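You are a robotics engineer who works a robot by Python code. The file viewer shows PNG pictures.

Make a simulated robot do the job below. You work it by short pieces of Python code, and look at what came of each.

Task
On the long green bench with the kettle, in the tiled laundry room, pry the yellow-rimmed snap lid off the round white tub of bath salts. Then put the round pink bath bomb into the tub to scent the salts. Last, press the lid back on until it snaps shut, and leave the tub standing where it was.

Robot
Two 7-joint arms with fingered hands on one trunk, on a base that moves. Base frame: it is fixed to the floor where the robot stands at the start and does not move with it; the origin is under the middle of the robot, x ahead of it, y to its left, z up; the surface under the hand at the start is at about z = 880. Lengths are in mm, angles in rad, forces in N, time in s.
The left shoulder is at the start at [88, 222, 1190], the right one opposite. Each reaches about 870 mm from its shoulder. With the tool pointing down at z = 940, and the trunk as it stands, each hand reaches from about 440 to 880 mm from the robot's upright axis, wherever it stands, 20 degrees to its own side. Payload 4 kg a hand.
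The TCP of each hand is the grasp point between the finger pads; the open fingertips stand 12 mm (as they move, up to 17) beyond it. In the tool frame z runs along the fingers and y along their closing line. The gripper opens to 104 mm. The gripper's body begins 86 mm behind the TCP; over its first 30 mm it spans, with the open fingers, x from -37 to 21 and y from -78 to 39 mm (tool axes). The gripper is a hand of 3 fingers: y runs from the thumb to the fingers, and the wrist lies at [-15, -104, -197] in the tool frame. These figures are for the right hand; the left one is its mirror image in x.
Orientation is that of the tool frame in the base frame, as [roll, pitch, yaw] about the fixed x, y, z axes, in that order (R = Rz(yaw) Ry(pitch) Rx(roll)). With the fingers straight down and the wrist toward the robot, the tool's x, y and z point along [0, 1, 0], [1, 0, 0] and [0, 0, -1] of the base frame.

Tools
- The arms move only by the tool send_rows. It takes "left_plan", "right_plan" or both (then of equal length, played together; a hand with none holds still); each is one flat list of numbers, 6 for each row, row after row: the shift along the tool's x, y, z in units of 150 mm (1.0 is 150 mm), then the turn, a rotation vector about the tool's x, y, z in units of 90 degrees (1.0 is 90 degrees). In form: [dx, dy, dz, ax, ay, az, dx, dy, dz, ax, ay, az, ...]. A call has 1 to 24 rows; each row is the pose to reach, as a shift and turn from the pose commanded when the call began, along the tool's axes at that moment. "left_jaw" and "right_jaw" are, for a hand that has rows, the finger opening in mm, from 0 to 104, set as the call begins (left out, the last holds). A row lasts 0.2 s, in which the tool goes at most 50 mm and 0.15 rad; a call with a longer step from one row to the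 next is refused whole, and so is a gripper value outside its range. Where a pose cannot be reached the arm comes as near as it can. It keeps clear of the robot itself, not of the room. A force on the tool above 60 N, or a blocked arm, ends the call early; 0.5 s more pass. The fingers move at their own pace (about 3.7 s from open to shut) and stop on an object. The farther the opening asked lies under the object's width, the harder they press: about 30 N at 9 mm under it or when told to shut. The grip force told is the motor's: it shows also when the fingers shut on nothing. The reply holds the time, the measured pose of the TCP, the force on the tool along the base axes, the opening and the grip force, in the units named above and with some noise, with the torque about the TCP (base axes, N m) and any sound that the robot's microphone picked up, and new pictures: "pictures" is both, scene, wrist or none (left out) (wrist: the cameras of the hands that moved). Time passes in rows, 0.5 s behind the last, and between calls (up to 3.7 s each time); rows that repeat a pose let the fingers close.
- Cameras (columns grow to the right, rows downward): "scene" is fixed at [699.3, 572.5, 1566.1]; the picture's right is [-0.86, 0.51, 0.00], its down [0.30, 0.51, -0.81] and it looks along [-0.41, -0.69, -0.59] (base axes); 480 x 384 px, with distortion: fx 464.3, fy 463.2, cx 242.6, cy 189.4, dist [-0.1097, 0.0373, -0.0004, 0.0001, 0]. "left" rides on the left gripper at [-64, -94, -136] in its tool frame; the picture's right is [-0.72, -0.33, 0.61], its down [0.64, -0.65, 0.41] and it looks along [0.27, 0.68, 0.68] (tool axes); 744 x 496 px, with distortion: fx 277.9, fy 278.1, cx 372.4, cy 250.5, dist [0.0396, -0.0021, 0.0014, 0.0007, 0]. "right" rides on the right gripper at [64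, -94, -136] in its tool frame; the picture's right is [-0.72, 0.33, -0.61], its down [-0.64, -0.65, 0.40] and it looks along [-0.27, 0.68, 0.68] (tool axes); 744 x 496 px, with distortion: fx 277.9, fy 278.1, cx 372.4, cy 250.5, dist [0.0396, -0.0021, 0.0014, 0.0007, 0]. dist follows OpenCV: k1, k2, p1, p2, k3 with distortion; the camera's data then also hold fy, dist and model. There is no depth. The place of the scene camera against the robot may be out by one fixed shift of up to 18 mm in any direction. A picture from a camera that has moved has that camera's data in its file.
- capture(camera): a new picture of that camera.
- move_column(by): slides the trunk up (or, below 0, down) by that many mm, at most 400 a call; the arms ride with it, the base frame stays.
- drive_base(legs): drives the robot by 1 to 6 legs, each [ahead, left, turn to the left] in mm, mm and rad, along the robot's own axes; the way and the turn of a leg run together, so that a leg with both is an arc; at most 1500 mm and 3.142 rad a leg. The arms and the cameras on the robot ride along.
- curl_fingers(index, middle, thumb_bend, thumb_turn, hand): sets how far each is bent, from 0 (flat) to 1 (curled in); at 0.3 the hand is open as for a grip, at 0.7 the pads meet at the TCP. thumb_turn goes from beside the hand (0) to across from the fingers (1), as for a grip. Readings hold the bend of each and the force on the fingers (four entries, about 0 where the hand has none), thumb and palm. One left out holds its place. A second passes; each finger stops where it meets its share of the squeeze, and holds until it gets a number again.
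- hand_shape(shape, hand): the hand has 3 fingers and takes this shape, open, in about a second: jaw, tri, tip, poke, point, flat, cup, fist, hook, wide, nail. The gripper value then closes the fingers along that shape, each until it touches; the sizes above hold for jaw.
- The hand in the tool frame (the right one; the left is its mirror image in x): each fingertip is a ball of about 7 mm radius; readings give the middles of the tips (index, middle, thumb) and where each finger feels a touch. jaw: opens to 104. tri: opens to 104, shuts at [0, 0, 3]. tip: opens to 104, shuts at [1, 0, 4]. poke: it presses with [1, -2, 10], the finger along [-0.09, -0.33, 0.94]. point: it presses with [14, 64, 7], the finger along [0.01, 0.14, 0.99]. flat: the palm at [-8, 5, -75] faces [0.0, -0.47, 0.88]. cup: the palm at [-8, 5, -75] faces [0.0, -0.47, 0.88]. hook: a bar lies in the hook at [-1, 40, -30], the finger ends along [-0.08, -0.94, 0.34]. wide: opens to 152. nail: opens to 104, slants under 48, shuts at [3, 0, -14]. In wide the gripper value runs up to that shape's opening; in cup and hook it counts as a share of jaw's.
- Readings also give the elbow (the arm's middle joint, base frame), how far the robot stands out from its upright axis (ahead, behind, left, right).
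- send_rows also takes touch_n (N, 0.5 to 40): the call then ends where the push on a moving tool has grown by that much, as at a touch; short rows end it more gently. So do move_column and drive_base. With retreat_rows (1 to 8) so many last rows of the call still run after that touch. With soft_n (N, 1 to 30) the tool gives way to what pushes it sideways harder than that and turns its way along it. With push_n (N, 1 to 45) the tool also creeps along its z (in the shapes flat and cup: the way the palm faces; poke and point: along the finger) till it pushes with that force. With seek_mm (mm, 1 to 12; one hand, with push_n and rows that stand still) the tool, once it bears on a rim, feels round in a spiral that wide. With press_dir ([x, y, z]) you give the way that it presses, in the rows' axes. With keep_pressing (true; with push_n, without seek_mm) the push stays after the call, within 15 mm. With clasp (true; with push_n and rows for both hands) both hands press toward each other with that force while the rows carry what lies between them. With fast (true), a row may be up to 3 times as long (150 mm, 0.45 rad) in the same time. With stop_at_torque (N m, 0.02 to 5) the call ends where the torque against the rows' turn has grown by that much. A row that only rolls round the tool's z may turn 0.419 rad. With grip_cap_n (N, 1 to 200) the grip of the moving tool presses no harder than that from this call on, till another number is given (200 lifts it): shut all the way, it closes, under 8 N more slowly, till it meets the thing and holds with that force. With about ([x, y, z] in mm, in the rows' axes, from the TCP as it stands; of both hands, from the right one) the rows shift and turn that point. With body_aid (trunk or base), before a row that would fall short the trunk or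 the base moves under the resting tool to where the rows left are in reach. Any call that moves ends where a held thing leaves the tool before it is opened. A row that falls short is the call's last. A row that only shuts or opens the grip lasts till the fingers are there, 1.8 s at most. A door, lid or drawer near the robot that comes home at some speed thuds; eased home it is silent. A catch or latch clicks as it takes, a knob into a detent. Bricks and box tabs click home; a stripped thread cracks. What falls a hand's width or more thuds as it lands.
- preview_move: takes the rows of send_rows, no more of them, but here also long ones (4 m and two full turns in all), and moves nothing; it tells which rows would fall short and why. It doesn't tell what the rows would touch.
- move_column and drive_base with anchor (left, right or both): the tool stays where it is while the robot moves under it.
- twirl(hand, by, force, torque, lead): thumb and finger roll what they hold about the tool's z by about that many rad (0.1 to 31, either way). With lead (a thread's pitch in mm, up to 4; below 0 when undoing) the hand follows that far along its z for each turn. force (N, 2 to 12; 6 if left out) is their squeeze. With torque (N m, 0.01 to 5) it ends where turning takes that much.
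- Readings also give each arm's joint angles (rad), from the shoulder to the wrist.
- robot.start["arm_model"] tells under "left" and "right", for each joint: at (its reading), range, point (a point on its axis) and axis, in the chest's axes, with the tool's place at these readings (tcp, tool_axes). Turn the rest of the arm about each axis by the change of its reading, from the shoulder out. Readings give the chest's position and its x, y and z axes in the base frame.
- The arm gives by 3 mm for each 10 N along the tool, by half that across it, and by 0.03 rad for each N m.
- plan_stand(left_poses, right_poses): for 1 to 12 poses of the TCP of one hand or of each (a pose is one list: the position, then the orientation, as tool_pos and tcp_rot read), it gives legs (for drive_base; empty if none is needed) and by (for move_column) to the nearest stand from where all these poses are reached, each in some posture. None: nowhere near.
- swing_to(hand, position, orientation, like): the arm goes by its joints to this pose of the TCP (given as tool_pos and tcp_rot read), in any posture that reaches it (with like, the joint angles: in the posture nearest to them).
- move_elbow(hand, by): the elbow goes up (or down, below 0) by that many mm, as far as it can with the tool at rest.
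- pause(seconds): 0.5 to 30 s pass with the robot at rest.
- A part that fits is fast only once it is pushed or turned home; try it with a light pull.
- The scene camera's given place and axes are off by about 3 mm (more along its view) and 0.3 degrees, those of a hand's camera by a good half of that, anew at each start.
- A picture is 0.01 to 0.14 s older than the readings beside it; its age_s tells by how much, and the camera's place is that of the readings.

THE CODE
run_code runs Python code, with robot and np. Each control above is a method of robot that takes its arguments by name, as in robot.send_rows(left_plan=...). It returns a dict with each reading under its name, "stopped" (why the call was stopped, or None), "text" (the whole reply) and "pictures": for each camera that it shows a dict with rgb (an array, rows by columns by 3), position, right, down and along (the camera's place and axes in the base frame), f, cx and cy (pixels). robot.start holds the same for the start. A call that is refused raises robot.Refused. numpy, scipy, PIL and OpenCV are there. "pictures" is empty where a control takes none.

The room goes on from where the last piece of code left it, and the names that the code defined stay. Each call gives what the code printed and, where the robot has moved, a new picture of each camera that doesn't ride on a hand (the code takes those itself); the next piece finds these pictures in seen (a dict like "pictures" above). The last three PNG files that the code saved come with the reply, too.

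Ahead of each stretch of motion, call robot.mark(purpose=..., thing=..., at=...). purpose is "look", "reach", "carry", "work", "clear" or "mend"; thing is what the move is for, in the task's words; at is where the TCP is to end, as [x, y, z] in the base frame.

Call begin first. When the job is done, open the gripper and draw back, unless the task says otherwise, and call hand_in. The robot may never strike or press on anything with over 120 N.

Request:
begin()

```text
The code runs in /workdir/runs/start0.
clock: 0.0
left_tool_pos: [495.5, 278.5, 1232.9]
left_tcp_rot: [-3.139, -0.001, 1.57]
left_force: [-0.5, 0.4, -1.3]
left_ft_torque: [-0.04, 0.0, 0.01]
left_grip_width: 103.5
left_grasp_force: 0.0
left_shape: jaw
left_bend: [0.3, 0.3, 0.3, 0.97]
left_finger forces: [0.1, 0.1, 0.1, 0.0, 0.0, 0.1]
left_fingertips: [[-6.0, 58.1, 2.5], [10.4, 59.5, 3.9], [0.5, -59.1, 2.6]]
left_joint angles: [1.08, 1.264, -0.169, 2.019, 1.375, -1.929, 0.799]
left_elbow: [269.0, 489.4, 1205.0]
right_tool_pos: [493.8, -129.2, 1262.3]
right_tcp_rot: [-3.14, 0.0, 1.571]
right_force: [-0.7, -0.4, 0.8]
right_ft_torque: [0.03, -0.01, 0.02]
right_grip_width: 103.6
right_grasp_force: 0.0
right_shape: jaw
right_bend: [0.3, 0.3, 0.3, 0.97]
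right_finger forces: [0.0, 0.0, 0.0, 0.0, 0.1, 0.0]
right_fingertips: [[6.2, 57.5, 3.6], [-10.9, 59.0, 3.9], [-0.1, -59.1, 1.9]]
right_joint angles: [1.618, 1.1, -0.698, 1.984, -1.688, 1.883, -1.97]
right_elbow: [326.3, -417.5, 1297.5]
trunk travel left (down, up): [-594.0, 346.0]
robot x, y, heading: [2.3, -3.1, 0.009]
stands out: [571.0, 305.0, 569.0, 489.0]
chest position: [3.8, 1.1, 1178.9]
chest axes: [[1.0, 0.0, -0.0025], [0.0, 1.0, -0.0006], [0.0025, 0.0006, 1.0]]
at 0 s; pictures: scene
```

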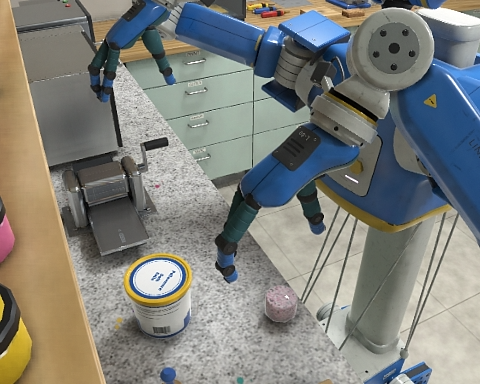

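```python
from PIL import Image
import cv2
print(robot.start.keys())
def save(p,name,s=1):
    im=Image.fromarray(p['rgb'])
    if s!=1: im=im.resize((im.width*s,im.height*s),Image.LANCZOS)
    im.save(name)
P={}
for c in ['scene','left','right']:
    r=robot.capture(camera=c)
    print(r['text'])
    P[c]=r['pictures'][c]
    print({k:v for k,v in P[c].items() if k!='rgb'})
    save(P[c],c+'.png',2)
print(robot.start['arm_model'])
```

```text
dict_keys(['stopped', 'text', 'clock', 'left_tool_pos', 'left_tcp_rot', 'left_force', 'left_ft_torque', 'left_grip_width', 'left_grasp_force', 'left_shape', 'left_bend', 'left_finger forces', 'left_fingertips', 'left_joint angles', 'left_elbow', 'right_tool_pos', 'right_tcp_rot', 'right_force', 'right_ft_torque', 'right_grip_width', 'right_grasp_force', 'right_shape', 'right_bend', 'right_finger forces', 'right_fingertips', 'right_joint angles', 'right_elbow', 'trunk travel left (down, up)', 'robot x, y, heading', 'stands out', 'chest position', 'chest axes', 'pictures', 'arm_model'])
taken
{'position': array([ 699.3,  572.5, 1566.1]), 'right': array([-0.8586,  0.5127,  0.    ]), 'down': array([ 0.3021,  0.5058, -0.808 ]), 'along': array([-0.4143, -0.6937, -0.5891]), 'f': 464.3, 'cx': 242.6, 'cy': 189.4, 'fy': 463.2, 'dist': array([-1.097e-01,  3.730e-02, -4.000e-04,  1.000e-04,  0.000e+00]), 'model': 'radial', 'age_s': 0.105}
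taken
{'position': array([ 401.2,  215.3, 1370.3]), 'right': array([-0.3255, -0.7201, -0.6129]), 'down': array([-0.6539,  0.6396, -0.4042]), 'along': array([ 0.683 ,  0.2691, -0.679 ]), 'f': 277.9, 'cx': 372.4, 'cy': 250.5, 'fy': 278.1, 'dist': array([ 0.0396, -0.0021,  0.0014,  0.0007,  0.    ]), 'model': 'radial', 'age_s': 0.018}
taken
{'position': array([ 399.6,  -65.5, 1396. ]), 'right': array([ 0.3268, -0.7189,  0.6135]), 'down': array([-0.6531, -0.641 , -0.4032]), 'along': array([ 0.6832, -0.269 , -0.679 ]), 'f': 277.9, 'cx': 372.4, 'cy': 250.5, 'fy': 278.1, 'dist': array([ 0.0396, -0.0021,  0.0014,  0.0007,  0.    ]), 'model': 'radial', 'age_s': 0.043}
{'left': {'at': [1.08036, 1.26309, -0.1686, 2.01847, 1.37602, -1.92911, 0.79884], 'range': [[-1.15192, 2.96706], [-0.40143, 2.56563], [-2.56563, 2.56563], [0.03491, 2.51327], [-2.86234, 2.86234], [-2.00713, 2.00713], [-3.00197, 3.00197]], 'point': [[67.1, 154.3, 1.1], [85.3, 221.1, 11.7], [133.7, 304.0, 10.4], [264.0, 487.6, 29.9], [316.8, 437.9, 108.2], [383.9, 291.9, 254.9], [417.2, 291.9, 211.1]], 'axis': [[0.0007, -0.9552, -0.2961], [0.4689, -0.2612, 0.8437], [-0.5037, -0.8638, 0.0126], [0.6366, -0.381, -0.6705], [-0.3083, 0.6712, -0.6741], [-0.5703, -0.6976, -0.4337], [-0.6049, -0.0005, 0.7963]], 'slides': [False, False, False, False, False, False, False], 'tcp': [489.1, 276.9, 58.0], 'tool_axes': [[-0.0003, 1.0, 0.0004], [1.0, 0.0003, 0.0038], [0.0038, 0.0004, -1.0]]}, 'right': {'at': [1.61827, 1.09973, -0.699, 1.98392, -1.68773, 1.88391, -1.97048], 'range': [[-1.15192, 2.96706], [-0.40143, 2.56563], [-2.56563, 2.56563], [0.03491, 2.51327], [-2.86234, 2.86234], [-2.00713, 2.00713], [-3.00197, 3.00197]], 'point': [[67.1, -155.7, 0.9], [87.7, -219.3, 21.7], [154.5, -284.1, 45.2], [323.0, -415.7, 118.6], [358.3,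 -336.5, 180.9], [381.8, -145.9, 283.1], [415.1, -145.9, 239.4]], 'axis': [[-0.0007, -0.9555, 0.295], [0.0498, -0.2946, -0.9543], [0.6955, -0.6756, 0.2449], [-0.5808, -0.3278, 0.7452], [0.1083, 0.8761, 0.4698], [-0.7336, 0.3894, -0.557], [0.6049, 0.0006, -0.7963]], 'slides': [False, False, False, False, False, False, False], 'tcp': [487.0, -130.7, 86.3], 'tool_axes': [[-0.0002, 1.0, 0.0006], [1.0, 0.0002, 0.0039], [0.0039, 0.0006, -1.0]]}}
at 0 s; pictures: scene.png, left.png, right.png
```

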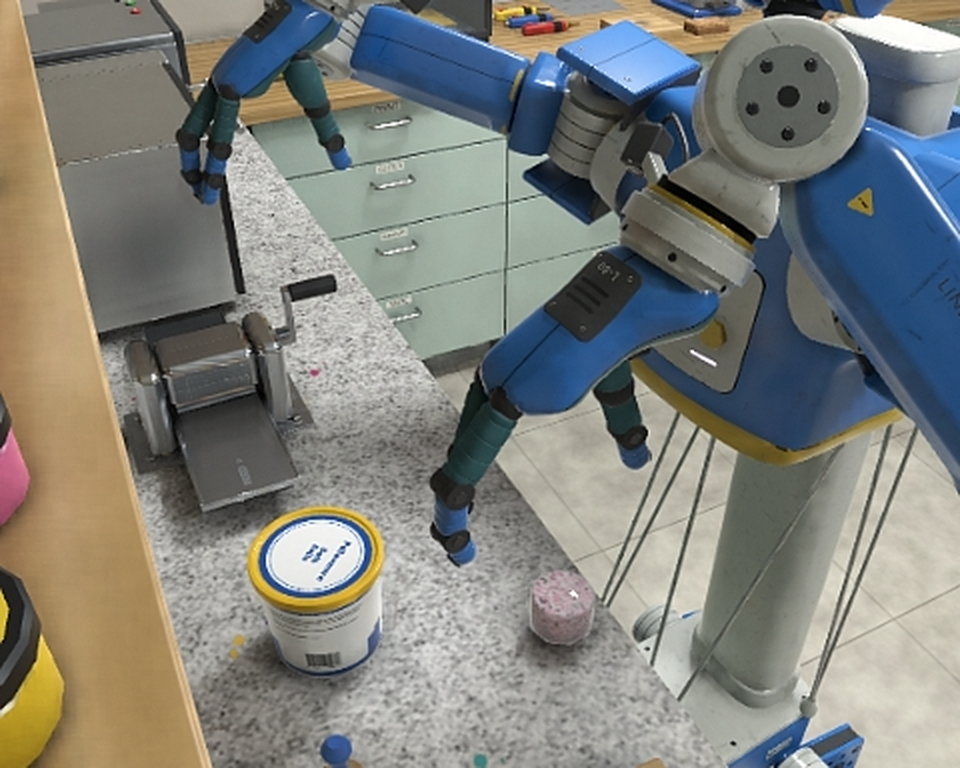

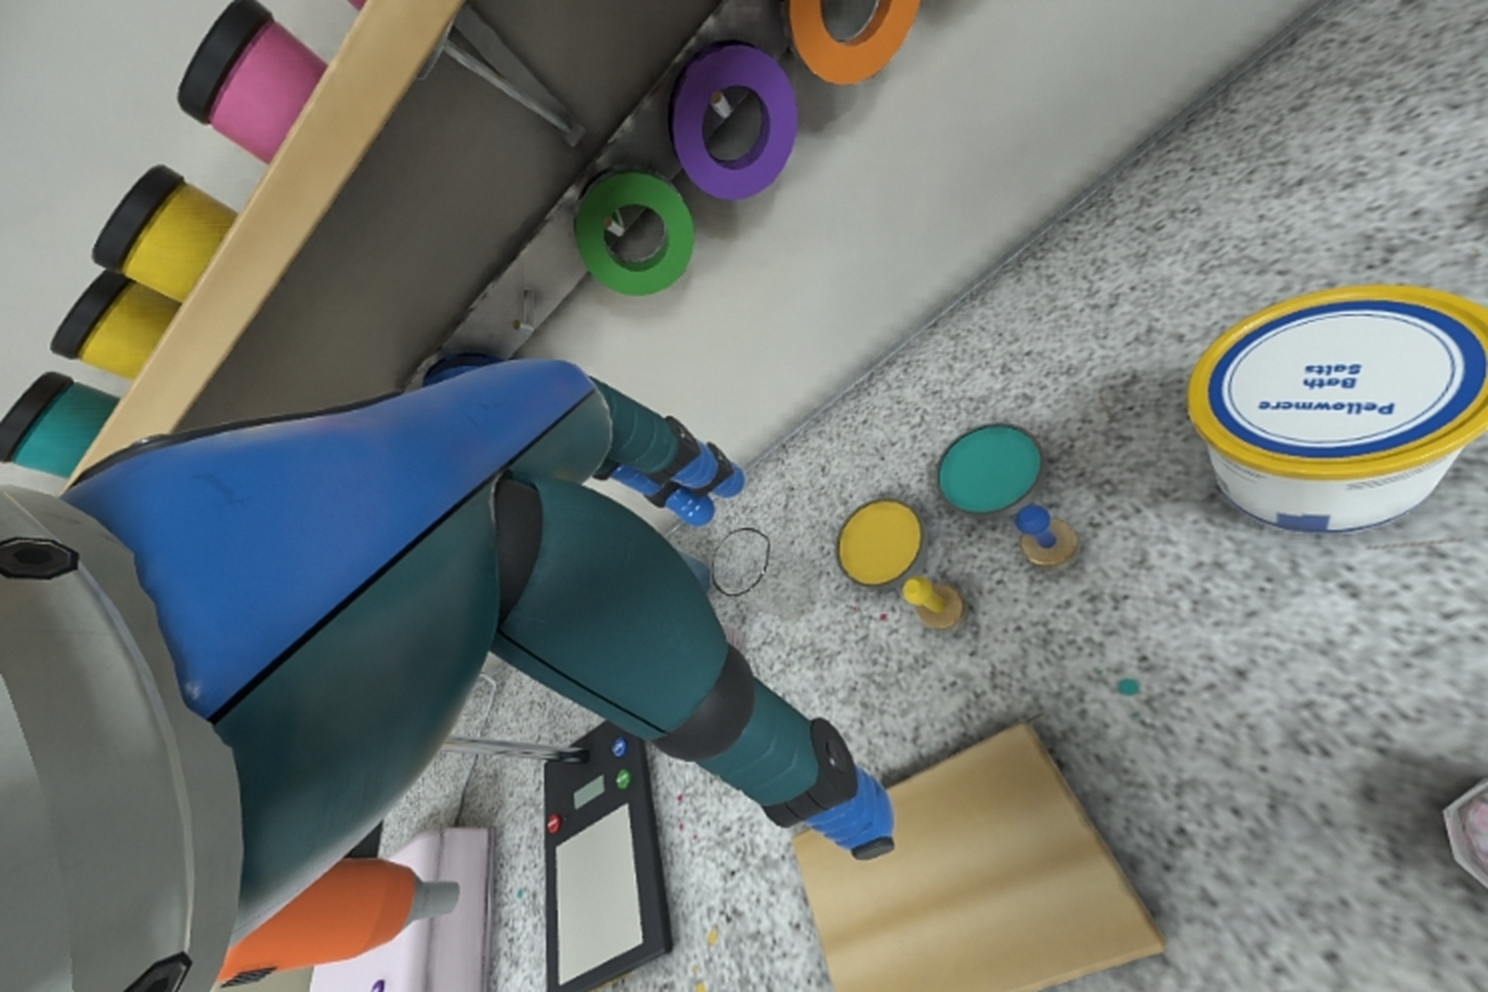

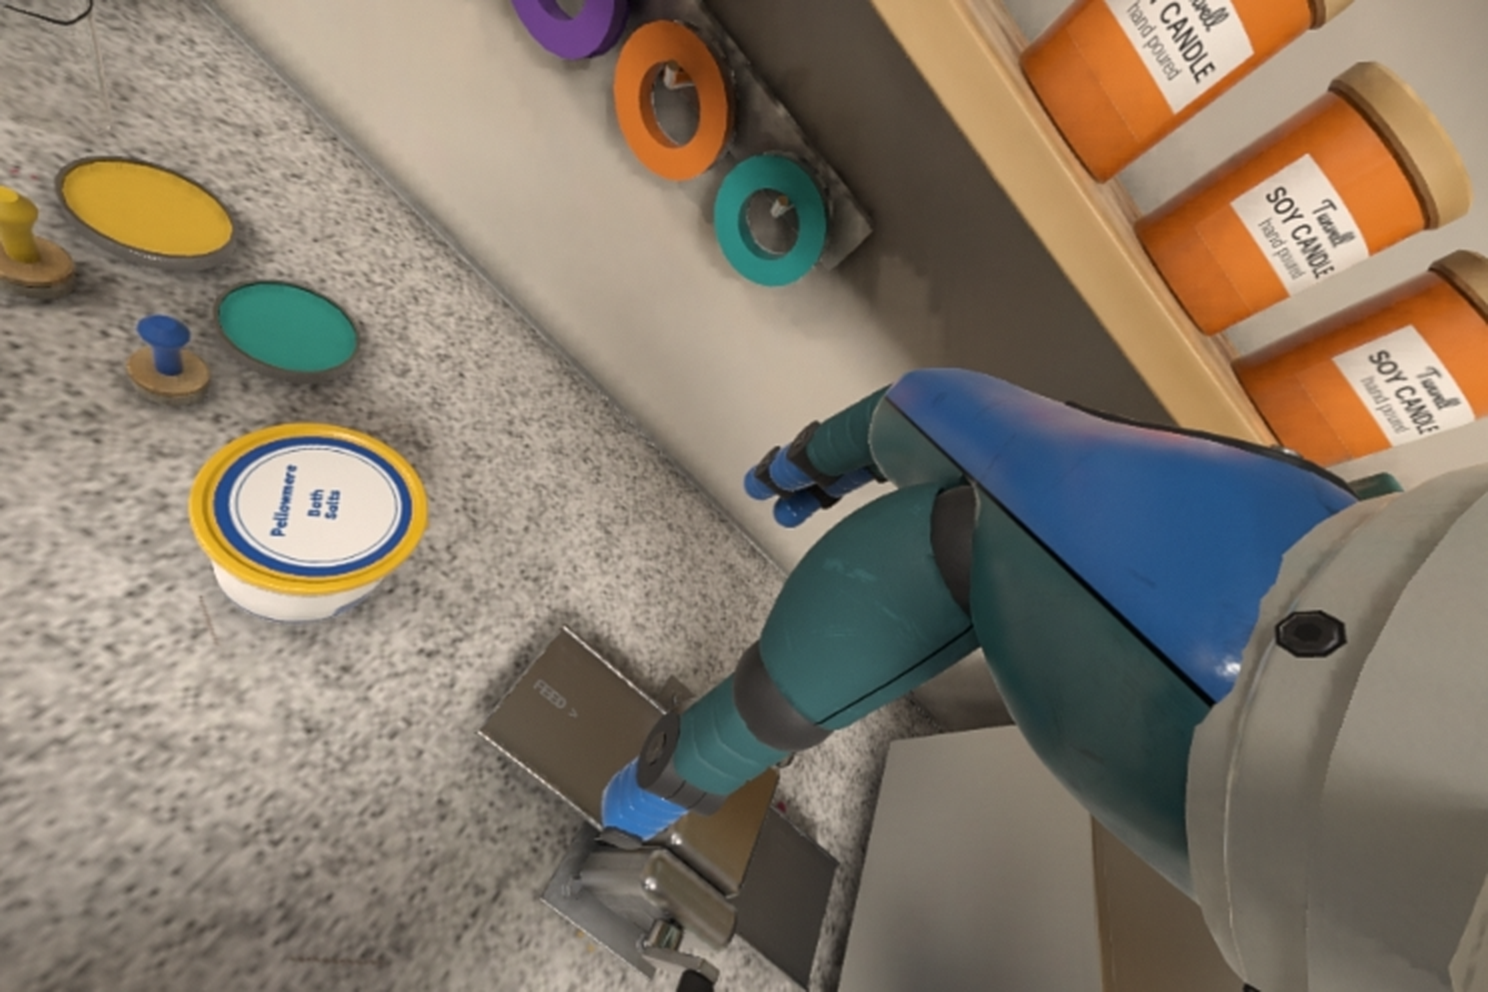

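```python
def crop(p,box,s,name):
    im=Image.fromarray(p['rgb']).crop(box)
    im=im.resize((im.width*s,im.height*s),Image.BICUBIC); im.save(name)
def avg(c,n=6):
    ps=[robot.capture(camera=c)['pictures'][c] for i in range(n)]
    p=dict(ps[0]); p['rgb']=np.mean([q['rgb'] for q in ps],axis=0).round().astype(np.uint8)
    for k in ['position','right','down','along']:
        p[k]=np.mean([q[k] for q in ps],axis=0)
    return p
P={c:avg(c) for c in ['scene','left','right']}
crop(P['scene'],(110,240,210,350),9,'a.png')
crop(P['scene'],(250,275,310,335),14,'b.png')
crop(P['right'],(85,200,225,320),7,'c.png')
```

```text
at 0 s; pictures: a.png, b.png, c.png
```

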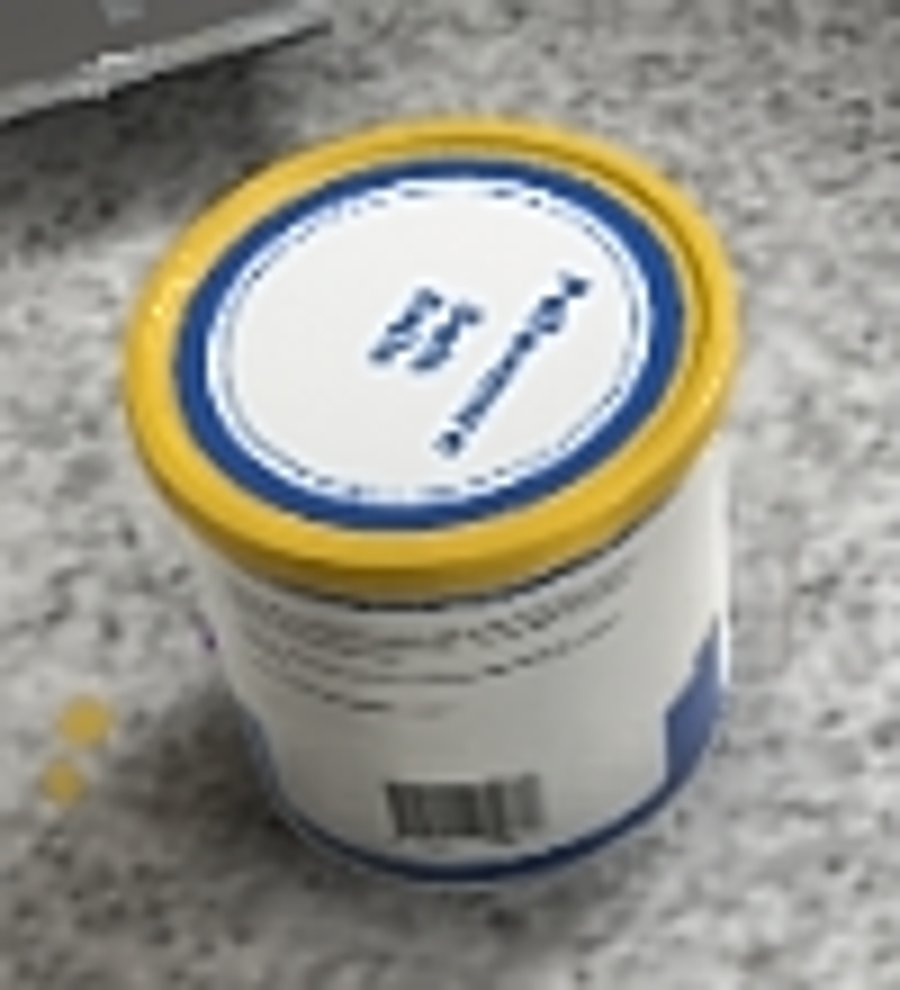

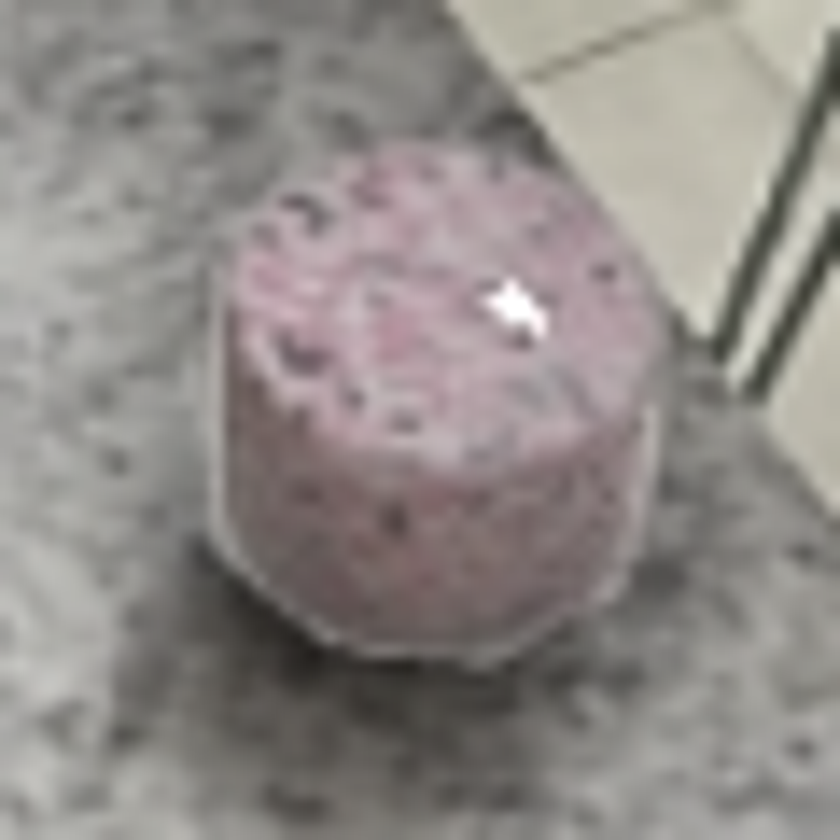

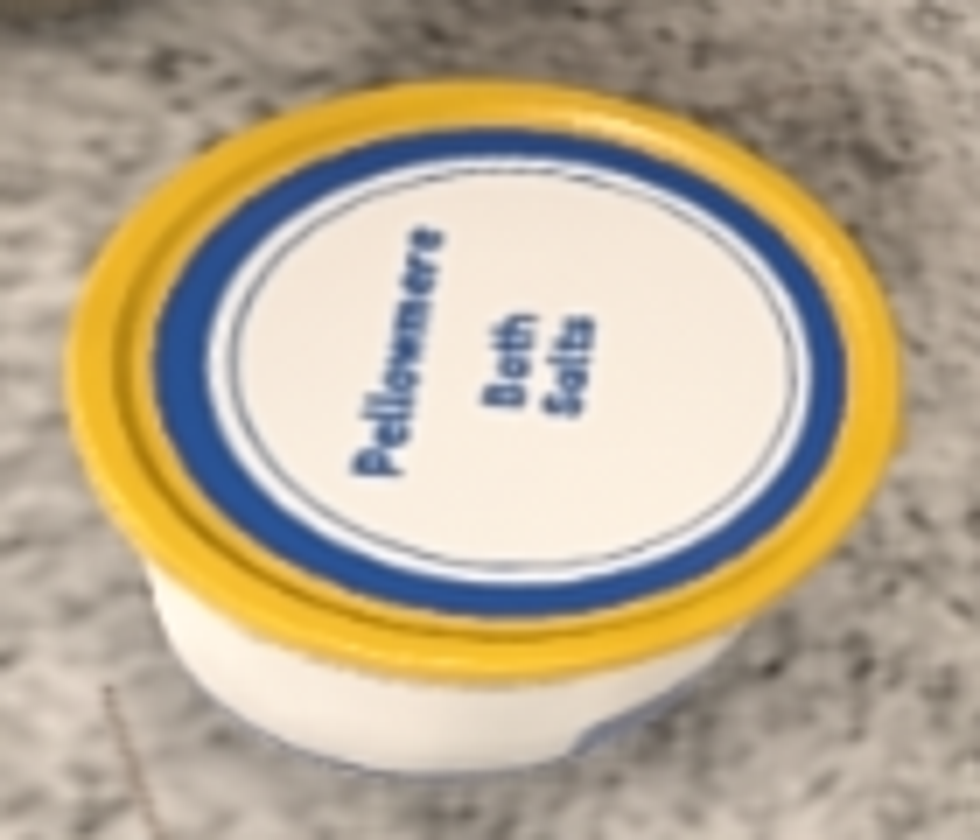

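```python
from scipy.optimize import least_squares
from scipy.spatial.transform import Rotation as Rot
from scipy import ndimage as ndi
def KD(p): return np.array([[p['f'],0,p['cx']],[0,p['fy'],p['cy']],[0,0,1.]]),np.array(p['dist'],float)
def RM(p): return np.array([p['right'],p['down'],p['along']],float)
def rays(p,uv):
    K,D=KD(p); uv=np.array(uv,float).reshape(-1,1,2)
    n=cv2.undistortPointsIter(uv,K,D,None,None,(3,100,1e-9)).reshape(-1,2) if hasattr(cv2,'undistortPointsIter') else cv2.undistortPoints(uv,K,D).reshape(-1,2)
    d=np.c_[n,np.ones(len(n))]@RM(p)
    return d/np.linalg.norm(d,axis=1)[:,None]
def onz(p,uv,z):
    d=rays(p,uv); o=np.array(p['position'])
    return o+d*((z-o[2])/d[:,2])[:,None]
def proj(p,X):
    K,D=KD(p); X=np.array(X,float).reshape(-1,3)
    c=(X-p['position'])@RM(p).T
    return cv2.projectPoints(c,np.zeros(3),np.zeros(3),K,D)[0].reshape(-1,2)
def tri(obs):
    A=np.zeros((3,3));b=np.zeros(3)
    for p,uv in obs:
        d=rays(p,[uv])[0];M=np.eye(3)-np.outer(d,d);A+=M;b+=M@p['position']
    X=np.linalg.solve(A,b)
    return X,[float(np.linalg.norm(np.cross(X-p['position'],rays(p,[uv])[0]))) for p,uv in obs]
def blue_outer(p,c,rmax):
    im=p['rgb'].astype(float); s=im[...,2]-im[...,0]
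    pts=[]
    for a in np.linspace(0,2*np.pi,90,endpoint=False):
        t=np.arange(3,rmax,0.1); u=c[0]+t*np.cos(a); v=c[1]+t*np.sin(a)
        ok=(u<im.shape[1]-1)&(v<im.shape[0]-1)&(u>0)&(v>0)
        u,v=u[ok],v[ok]
        val=ndi.map_coordinates(s,[v,u],order=1)
        i=np.where(val<-100)[0]
        if len(i)==0: continue
        i=i[0]; j=i
        while j>0 and val[j]<-30: j-=1
        if val[max(0,j-30):j+1].max()<40: continue
        pts.append((u[j],v[j]))
    return np.array(pts)
E={'scene':blue_outer(P['scene'],(157.5,278),45),'left':blue_outer(P['left'],(672,190),90),'right':blue_outer(P['right'],(156,252),70)}
def res(x,cs):
    return np.concatenate([np.linalg.norm(onz(P[c],E[c],x[2])[:,:2]-x[:2],axis=1)-x[3] for c in cs])
for cs in (['left','right'],['scene','right'],['scene','left'],['scene','left','right']):
    f=least_squares(res,[600,100,980,45],args=(cs,),loss='soft_l1'); print(cs,f.x.round(1),np.std(f.fun).round(2))
for c in E:
  for z in (970,980,990):
    f=least_squares(lambda x:res(np.array([x[0],x[1],z,x[2]]),[c]),[600,100,45]);print(c,z,f.x.round(1),np.std(f.fun).round(2),len(E[c]))
crop(P['left'],(580,130,744,290),6,'a.png')
crop(P['left'],(684,370,744,460),8,'b.png')
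```

```text
['left', 'right'] [ 272.    75.9 1383.9  191.5] 0.97
['scene', 'right'] [-474.4  710.2 1408.5 1167.1] 5.99
['scene', 'left'] [554.6  32.2 994.7  48.6] 5.19
['scene', 'left', 'right'] [555.3  29.5 991.1  47.9] 4.49
scene 970 [540.4  16.6  49.4] 0.12 90
scene 980 [543.1  25.9  48.6] 0.12 90
scene 990 [545.7  35.2  47.7] 0.12 90
left 970 [565.3  18.   51.7] 0.1 88
left 980 [561.2  23.   50.4] 0.1 88
left 990 [557.1  27.9  49.1] 0.1 88
right 970 [563.5  34.1  50. ] 0.09 90
right 980 [559.7  31.8  48.8] 0.09 90
right 990 [555.8  29.4  47.6] 0.08 90
at 0 s; pictures: a.png, b.png
```

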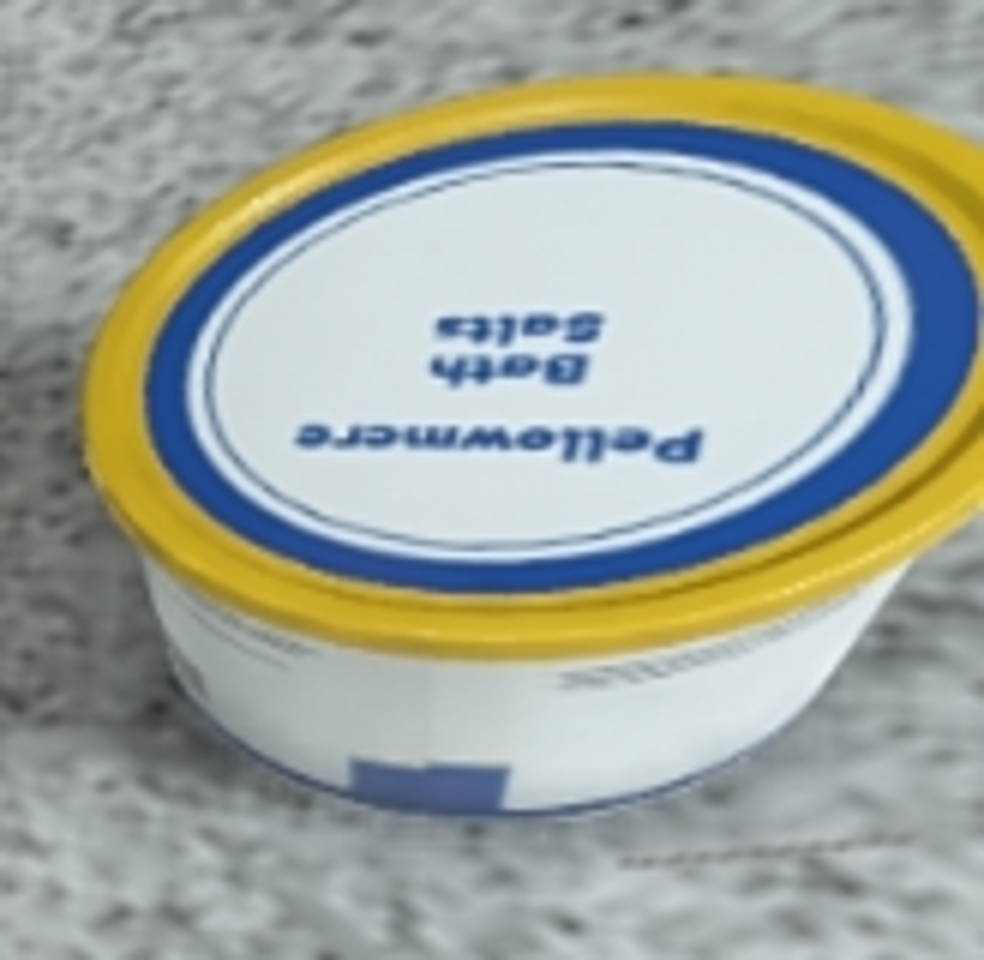

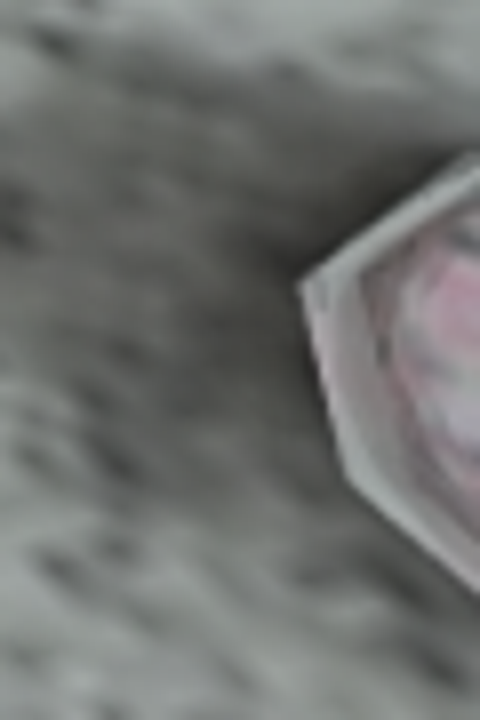

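```python
def rect(p,z,x0,x1,y0,y1,s=1.0):
    xs=np.arange(x1,x0,-1/s); ys=np.arange(y1,y0,-1/s)
    X,Y=np.meshgrid(xs,ys,indexing='ij')
    uv=proj(p,np.c_[X.ravel(),Y.ravel(),np.full(X.size,z)]).reshape(X.shape+(2,)).astype(np.float32)
    return cv2.remap(p['rgb'],uv[...,0],uv[...,1],cv2.INTER_CUBIC)
for c,n in zip(['scene','left','right'],'abc'):
    im=rect(P[c],880,250,900,-400,500,1.4).copy()
    for x in range(300,900,100):
        cv2.line(im,(0,int((900-x)*1.4)),(im.shape[1],int((900-x)*1.4)),(255,0,0),1); cv2.putText(im,str(x),(0,int((900-x)*1.4)),0,0.5,(255,0,0),1)
    for y in range(-300,500,100):
        cv2.line(im,(int((500-y)*1.4),0),(int((500-y)*1.4),im.shape[0]),(255,0,0),1); cv2.putText(im,str(y),(int((500-y)*1.4),15),0,0.5,(255,0,0),1)
    Image.fromarray(im).save(n+'.png')
```

```text
at 0 s; pictures: a.png, b.png, c.png
```

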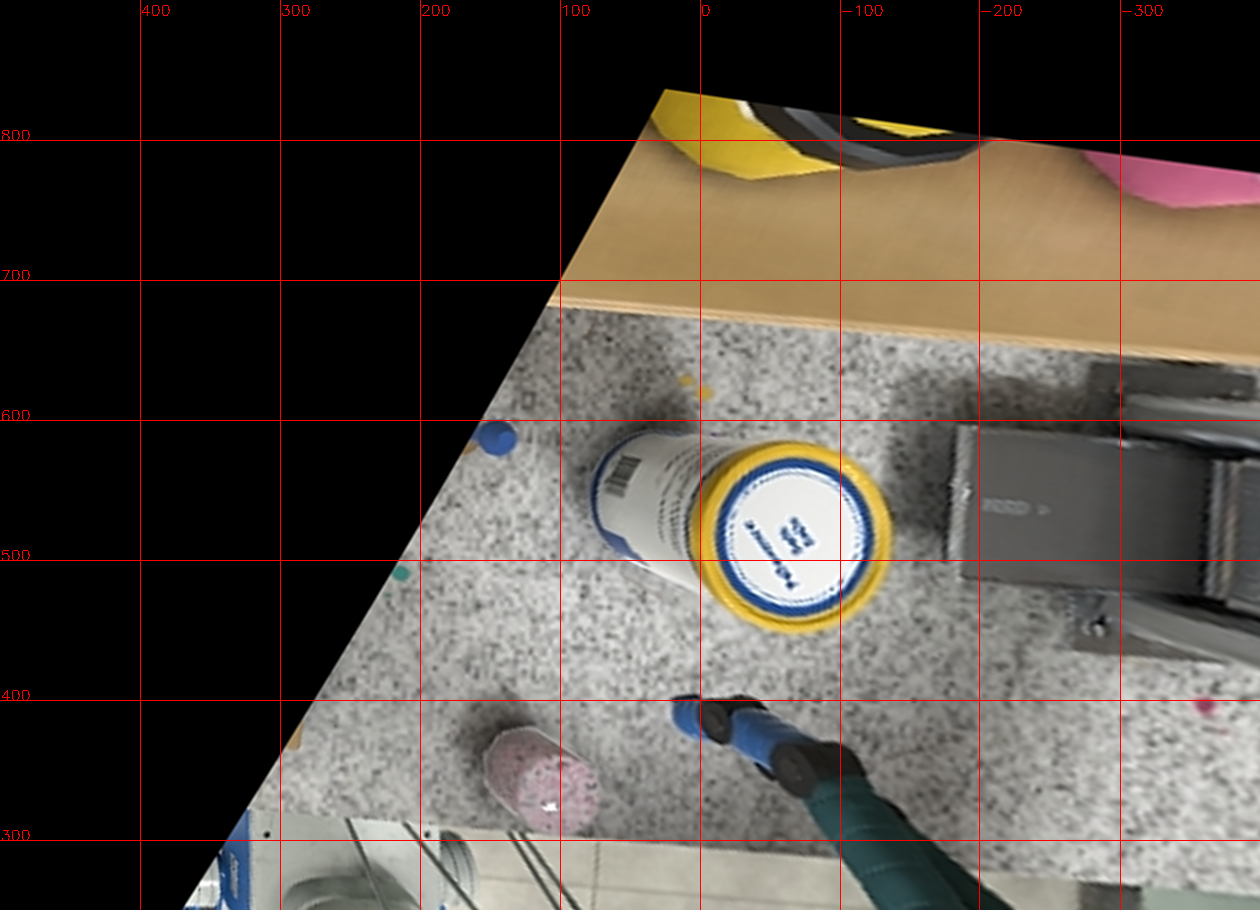

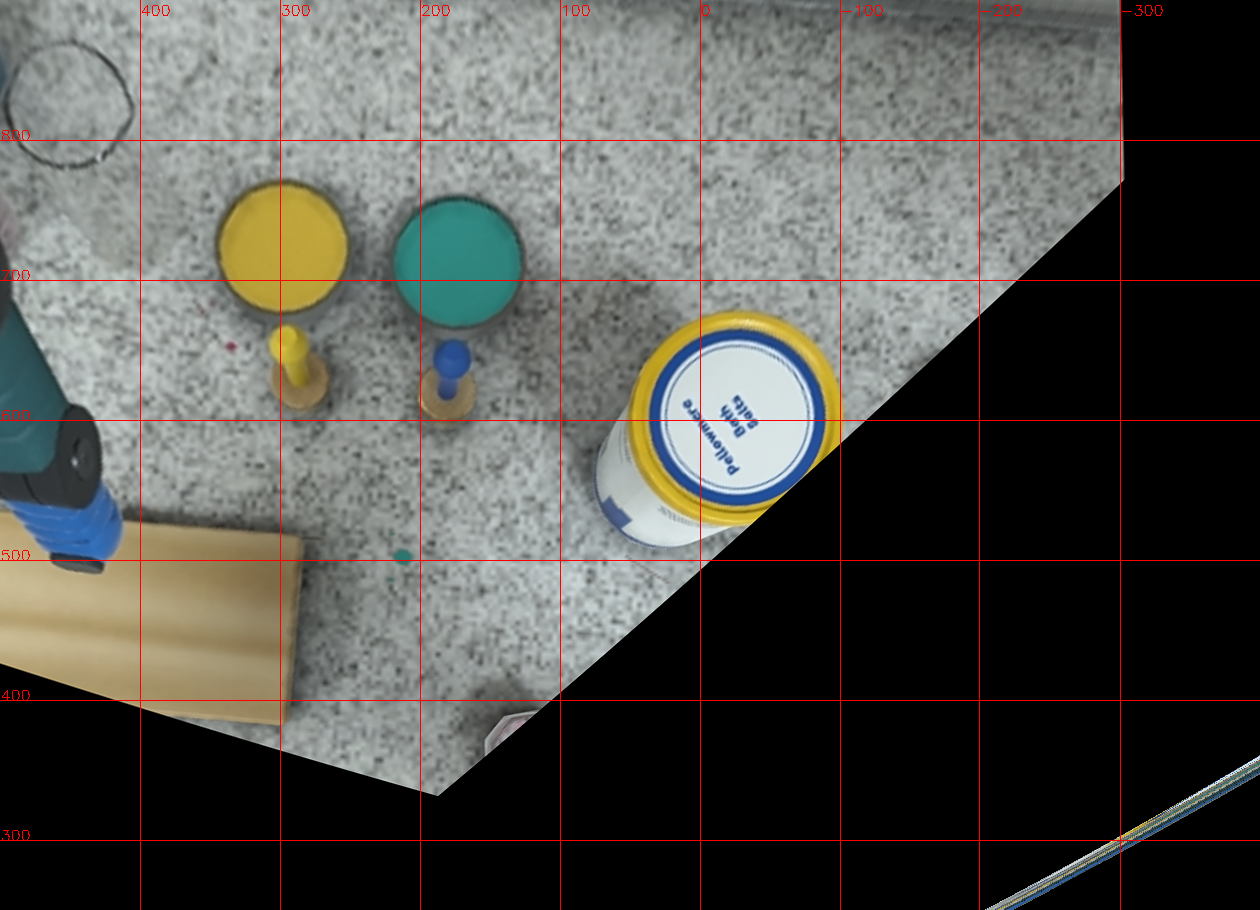

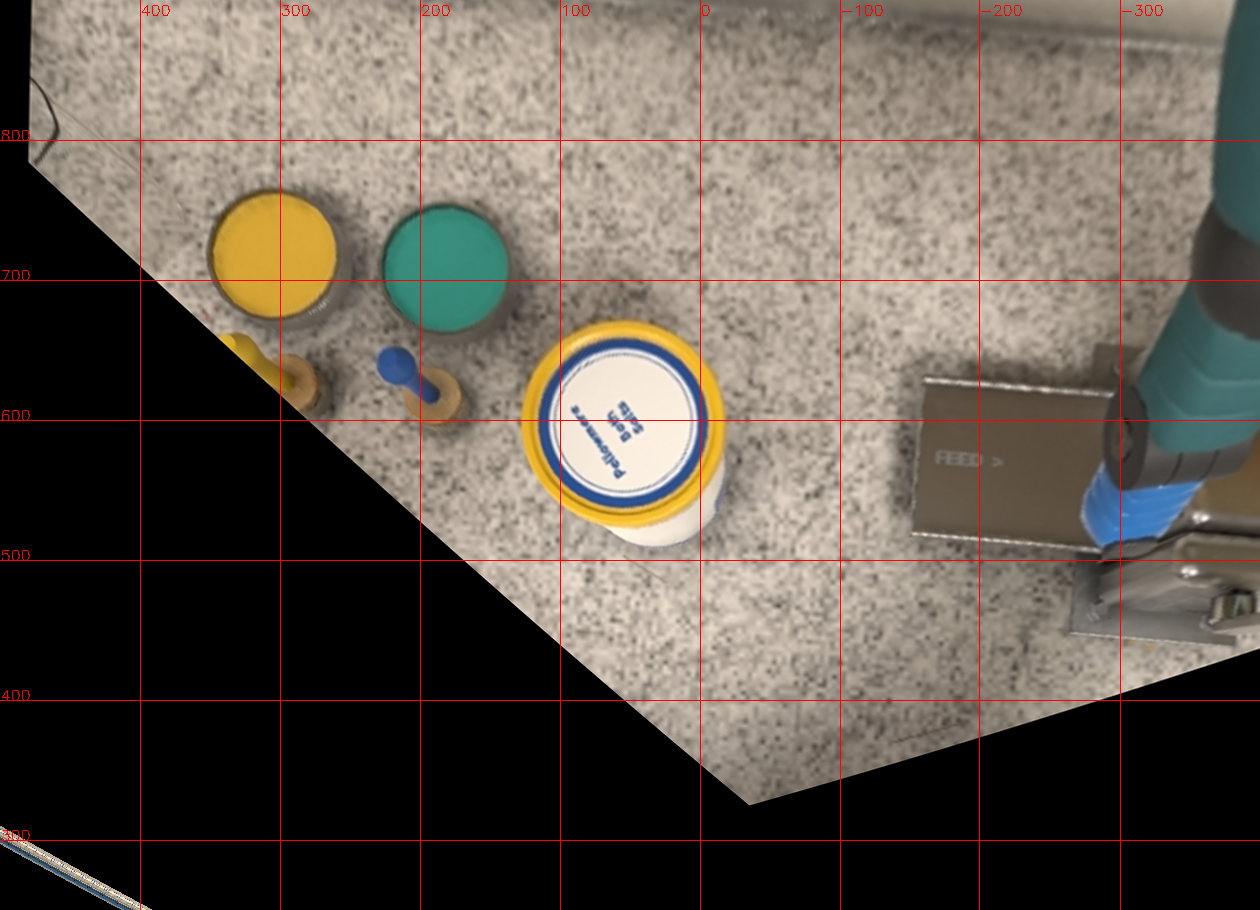

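```python
def g(im):
    a=cv2.cvtColor(im,cv2.COLOR_RGB2GRAY).astype(np.float32); return a-cv2.GaussianBlur(a,(0,0),8)
def match(pa,pb,z,x0,x1,y0,y1,m=25):
    a=g(rect(pa,z,x0,x1,y0,y1,2)); b=g(rect(pb,z,x0-m,x1+m,y0-m,y1+m,2))
    r=cv2.matchTemplate(b,a,cv2.TM_CCOEFF_NORMED); _,mx,_,loc=cv2.minMaxLoc(r)
    return (m-loc[1]/2,m-loc[0]/2,round(mx,2))
for z in (870,875,880,885,890):
    print(z,'L->R',match(P['left'],P['right'],z,490,570,80,140),match(P['left'],P['right'],z,720,840,-100,80),'S->R',match(P['scene'],P['right'],z,420,480,-30,60),match(P['scene'],P['right'],z,410,470,-240,-130),'S->L',match(P['scene'],P['left'],z,440,540,100,180))
# rim outline
def yellow_outer(p,c,rmax):
    im=p['rgb'].astype(float); s=im[...,0]-im[...,2]; pts=[]
    for a in np.linspace(0,2*np.pi,72,endpoint=False):
        t=np.arange(3,rmax,0.1); u=c[0]+t*np.cos(a); v=c[1]+t*np.sin(a)
        ok=(u<im.shape[1]-1)&(v<im.shape[0]-1)&(u>0)&(v>0); u,v=u[ok],v[ok]
        val=ndi.map_coordinates(s,[v,u],order=1); i=np.where(val>110)[0]
        if len(i)==0: continue
        j=i[0]
        while j<len(val)-1 and val[j]>80: j+=1
        if j<len(val)-1: pts.append((u[j],v[j]))
    return np.array(pts)
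Y={'scene':yellow_outer(P['scene'],(157.5,278),45),'left':yellow_outer(P['left'],(672,190),100),'right':yellow_outer(P['right'],(156,252),80)}
for c in Y:
    f=least_squares(lambda x:res(np.array([x[0],x[1],992,x[2]]),[c]),[600,100,45]).x
    d=onz(P[c],Y[c],992)[:,:2]-f[:2]
    print(c,f.round(1),[(int(np.degrees(np.arctan2(q[1],q[0]))),round(float(np.hypot(*q)),1)) for q in d[::3]])
# bomb
bt=np.array([(228,290),(290,185),(420,140),(560,175),(660,300),(610,420),(450,478),(300,425)])/14+np.array([250,275])-0.5
bb=np.array([(240,530),(320,615),(440,645),(560,610),(630,530)])/14+np.array([250,275])-0.5
def cfit(X): return least_squares(lambda x:np.linalg.norm(X[:,:2]-x[:2],axis=1)-x[2],[*X[:,:2].mean(0),30]).x.round(1)
for z in (915,920,925,930): print('top',z,cfit(onz(P['scene'],bt,z)))
print('bot',cfit(onz(P['scene'],bb,880)))
print('knob',tri([(P['left'],(516.5,260)),(P['right'],(81.5,165.5))]),tri([(P['left'],(516.5,260)),(P['right'],(81.5,165.5)),(P['scene'],(168,374))]))
```

```text
870 L->R (-0.5, 6.0, 0.58) (-5.5, 9.0, 0.8) S->R (16.0, 6.0, 0.89) (16.0, 5.0, 0.92) S->L (16.5, 1.5, 0.87)
875 L->R (-0.5, 3.0, 0.56) (-5.0, 6.5, 0.8) S->R (13.5, 1.5, 0.88) (13.5, 0.5, 0.91) S->L (14.0, -1.0, 0.89)
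880 L->R (-0.5, 0.5, 0.54) (-5.0, 3.5, 0.81) S->R (11.0, -3.5, 0.86) (11.5, -4.0, 0.92) S->L (11.5, -3.5, 0.9)
885 L->R (-0.5, -2.0, 0.52) (-5.0, 1.0, 0.81) S->R (9.0, -8.5, 0.84) (9.0, -8.0, 0.92) S->L (8.5, -5.5, 0.91)
890 L->R (-0.5, -5.0, 0.51) (-5.0, -2.0, 0.82) S->R (6.5, -13.0, 0.83) (6.5, -12.5, 0.92) S->L (6.0, -8.0, 0.94)
scene [546.3  37.1  47.6] [(146, 57.7), (128, 59.6), (112, 60.7), (99, 61.4), (88, 61.8), (77, 61.8), (67, 60.6), (56, 59.9), (44, 59.3), (30, 59.1), (13, 57.7), (-6, 56.8), (-27, 57.1), (-46, 57.3), (-63, 57.7), (-77, 58.1), (-90, 57.9), (-101, 58.1), (-112, 58.2), (-124, 58.4), (-138, 58.1), (-153, 57.6), (-172, 57.5), (167, 57.1)]
left [556.3  28.9  48.9] [(-174, 59.3), (171, 60.1), (161, 60.7), (152, 60.9), (144, 61.3), (136, 61.2), (127, 60.9), (117, 60.9), (103, 60.2), (83, 59.0), (56, 58.2), (28, 58.0), (4, 58.3), (-12, 58.4), (-25, 58.6), (-35, 58.4), (-44, 58.6), (-53, 58.6), (-62, 58.7), (-73, 58.6), (-87, 58.5)]
right [555.1  29.   47.4] [(-46, 57.4), (-69, 57.6), (-89, 57.8), (-105, 58.4), (-119, 58.8), (-131, 59.2), (-141, 59.3), (-152, 59.4), (-162, 59.3), (-175, 59.1), (170, 58.5), (153, 57.8), (134, 57.4), (115, 57.4), (97, 57.4), (82, 57.6), (69, 57.8), (57, 58.1), (47, 58.2), (36, 58.1), (24, 58.1), (11, 58.0), (-4, 58.0), (-24, 57.9)]
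top 915 [350.6 125.4  28.2]
top 920 [353.3 128.9  28. ]
top 925 [356.  132.3  27.8]
top 930 [358.7 135.7  27.5]
bot [350.8 125.8  27.1]
knob (array([609.74461366, 182.00739889, 944.36735919]), [0.5229154604219886, 0.5229154604223122]) (array([604.18007613, 182.99871624, 948.60342133]), [3.6889184789467833, 4.575033870483883, 7.592200692469617])
at 0 s; pictures: none, as the robot has not moved
```

```python
def fixs(p):
    q=dict(p); q['position']=np.array(p['position'])+np.array([9.4,-8,0]); return q
def circ(c,r,n=72): 
    a=np.linspace(0,2*np.pi,n); return np.c_[c[0]+r*np.cos(a),c[1]+r*np.sin(a),np.full(n,c[2])]
def over(p,box,s,curves,name,pts=()):
    im=np.array(Image.fromarray(p['rgb']).crop(box).resize(((box[2]-box[0])*s,(box[3]-box[1])*s),Image.BICUBIC))
    for X in curves:
        uv=(proj(p,X)+0.5-np.array(box[:2]))*s
        cv2.polylines(im,[uv.round().astype(np.int32)],False,(255,0,0),1,cv2.LINE_AA)
    for X in pts:
        uv=((proj(p,X)[0]+0.5-np.array(box[:2]))*s).round().astype(int); cv2.circle(im,tuple(int(v) for v in uv),4,(0,255,0),-1)
    Image.fromarray(im).save(name)
C=np.array([555.6,29.])
over(fixs(P['scene']),(110,240,210,350),9,[circ([*C,992],57.5),circ([*C,986],57.5),circ([*C,975],53),circ([*C,880],47)],'a.png')
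AM=robot.start['arm_model']
def fk(h,q,rd=None):
    rd=rd or robot.start
    m=AM[h]; R=np.eye(3); t=np.zeros(3); pts=[]
    for i in range(7):
        p=np.array(m['point'][i]); pts.append(R@p+t)
        Ri=Rot.from_rotvec(np.array(m['axis'][i])*(q[i]-m['at'][i])).as_matrix()
        t=t+R@(p-Ri@p); R=R@Ri
    cp=np.array(rd['chest position']); ca=np.array(rd['chest axes']).T
    return ca@(R@np.array(m['tcp'])+t)+cp, ca@R@np.array(m['tool_axes']).T, np.array(pts)@ca.T+cp
def ik(h,pos,Rm,q0,rd=None):
    lo,hi=np.array(AM[h]['range']).T
    def f(q):
        p,R,_=fk(h,q,rd); return np.r_[p-pos,300*Rot.from_matrix(R.T@Rm).as_rotvec(),1.0*(q-q0)]
    s=least_squares(f,np.clip(q0,lo+.03,hi-.03),bounds=(lo+.02,hi-.02)); return s.x,np.linalg.norm(s.fun[:6])
def Rdown(yawdeg):  # tool y along heading yaw
    return Rot.from_euler('z',yawdeg,degrees=True).as_matrix()@np.array([[0,1,0],[1,0,0],[0,0,-1.]]).T
def Rside(h,az,tilt):
    a,t=np.radians([az,tilt]); z=np.array([np.cos(a)*np.cos(t),np.sin(a)*np.cos(t),-np.sin(t)])
    y=np.array([-np.sin(a),np.cos(a),0])*(1 if h=='left' else -1)
    return np.c_[np.cross(y,z),y,z]
np.set_printoptions(precision=2,suppress=True,linewidth=200)
for h,azs in (('left',(-90,-70,-50)),('right',(90,70,50))):
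  for az in azs:
    for tl in (15,30):
        q,e=ik(h,np.array([*C,935]),Rside(h,az,tl),np.array(robot.start[h+'_joint angles'])); pts=fk(h,q)[2]
        print(h,az,tl,round(e,1),q,'elb',pts[3].round(),'wr',pts[5].round())
for h,yaws in (('right',(0,30,60,90)),('left',(0,-30,-60,-90))):
  for yw in yaws:
    for pos in ([*C,988],[362,122,900]):
        q,e=ik(h,np.array(pos),Rdown(yw),np.array(robot.start[h+'_joint angles'])); pts=fk(h,q)[2]
        print(h,yw,pos[2],round(e,1),q,'elb',pts[3].round(),'wr',pts[5].round())
```

```text
left -90 15 0.0 [ 0.18  0.39 -0.25  1.86  1.22 -0.73  0.67] elb [161. 336. 891.] wr [451. 223. 971.]
left -90 30 0.0 [ 0.28  0.49 -0.33  1.95  0.93 -0.87  0.92] elb [190. 361. 912.] wr [ 451.  207. 1021.]
left -70 15 0.0 [ 0.    0.13 -0.23  2.04  0.55 -0.7   1.04] elb [101. 261. 862.] wr [391. 176. 971.]
left -70 30 0.0 [ 0.16  0.33 -0.36  2.12  0.31 -0.95  1.34] elb [151. 316. 881.] wr [ 396.  161. 1021.]
left -50 15 0.0 [-0.18 -0.22 -0.29  2.1  -0.08 -0.63  1.22] elb [ 48. 146. 869.] wr [351. 111. 971.]
left -50 30 0.0 [ 0.24  0.4  -0.64  2.18 -0.25 -1.18  1.98] elb [176. 329. 893.] wr [ 361.   99. 1021.]
right 90 15 0.0 [ 0.34  0.55 -0.58  1.85 -2.13  0.45 -2.07] elb [ 208. -370.  926.] wr [ 451. -165.  972.]
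right 90 30 0.0 [ 0.46  0.62 -0.64  1.94 -2.4   0.69 -1.83] elb [ 240. -382.  952.] wr [ 451. -149. 1021.]
right 70 15 0.0 [ 0.06  0.11 -0.39  2.   -2.84  0.65 -1.88] elb [ 118. -249.  863.] wr [ 391. -118.  971.]
right 70 30 20.7 [ 0.12 -0.01 -0.27  2.04 -2.84  1.   -2.13] elb [ 137. -212.  865.] wr [ 407. -122. 1015.]
right 50 15 6.7 [ 2.04  0.04 -2.55  2.03 -2.84  1.5   1.29] elb [ 372.  -87. 1291.] wr [348. -46. 973.]
right 50 30 0.1 [ 1.99  0.34 -2.34  2.09 -2.84  1.32  0.79] elb [ 392. -176. 1310.] wr [ 361.  -41. 1021.]
right 0 988 0.0 [ 1.35  0.6  -1.16  1.87 -2.31  1.6  -1.68] elb [ 400. -302. 1161.] wr [ 451.   14. 1185.]
right 0 900 0.0 [ 1.3   0.19 -1.42  2.06 -2.47  1.9  -1.14] elb [ 396. -183. 1100.] wr [ 258.  107. 1097.]
right 30 988 0.0 [ 1.26  0.71 -1.08  1.89 -2.18  1.28 -2.24] elb [ 384. -343. 1148.] wr [ 473.  -36. 1185.]
right 30 900 0.0 [ 1.23  0.37 -1.4   2.18 -2.55  1.56 -1.65] elb [ 395. -243. 1094.] wr [ 279.   57. 1097.]
right 60 988 0.0 [ 1.18  0.72 -0.96  1.77 -1.86  1.13 -2.97] elb [ 376. -352. 1127.] wr [ 516.  -69. 1185.]
right 60 900 0.0 [ 1.16  0.5  -1.32  2.17 -2.4   1.2  -2.26] elb [ 386. -291. 1087.] wr [ 323.   24. 1097.]
right 90 988 95.4 [ 2.05  0.75 -2.14  1.94 -1.57  0.12 -2.98] elb [ 362. -290. 1362.] wr [ 470.  -69. 1155.]
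right 90 900 0.0 [ 1.21  0.56 -1.32  2.04 -1.96  0.92 -2.98] elb [ 389. -303. 1108.] wr [ 377.   18. 1097.]
left 0 988 0.0 [ 1.04  0.61 -0.84  1.97  0.65 -1.76  1.21] elb [ 368.  335. 1078.] wr [ 451.   44. 1185.]
left 0 900 30.5 [-0.23 -0.38 -0.41  2.49 -0.54 -1.72 -0.13] elb [ 37.  95. 888.] wr [ 286.  119. 1090.]
left -30 988 0.0 [ 0.96  0.69 -0.74  1.96  0.87 -1.46  0.66] elb [ 349.  368. 1070.] wr [ 473.   94. 1185.]
left -30 900 28.1 [-0.09 -0.38 -0.08  2.49 -0.04 -1.92 -0.63] elb [ 78. 105. 882.] wr [ 310.  183. 1090.]
left -60 988 0.0 [ 0.92  0.68 -0.64  1.82  1.2  -1.36 -0.  ] elb [ 344.  368. 1061.] wr [ 516.  127. 1185.]
left -60 900 0.0 [ 0.24  1.   -0.46  2.49  1.05 -1.24  0.06] elb [ 162.  484. 1010.] wr [ 323.  220. 1097.]
left -90 988 0.0 [ 0.95  0.56 -0.54  1.59  1.45 -1.53 -0.63] elb [ 357.  334. 1053.] wr [ 571.  133. 1185.]
left -90 900 0.0 [ 0.34  0.96 -0.46  2.32  1.44 -1.33 -0.55] elb [ 190.  473. 1010.] wr [ 377.  226. 1097.]
at 0 s; pictures: a.png
```

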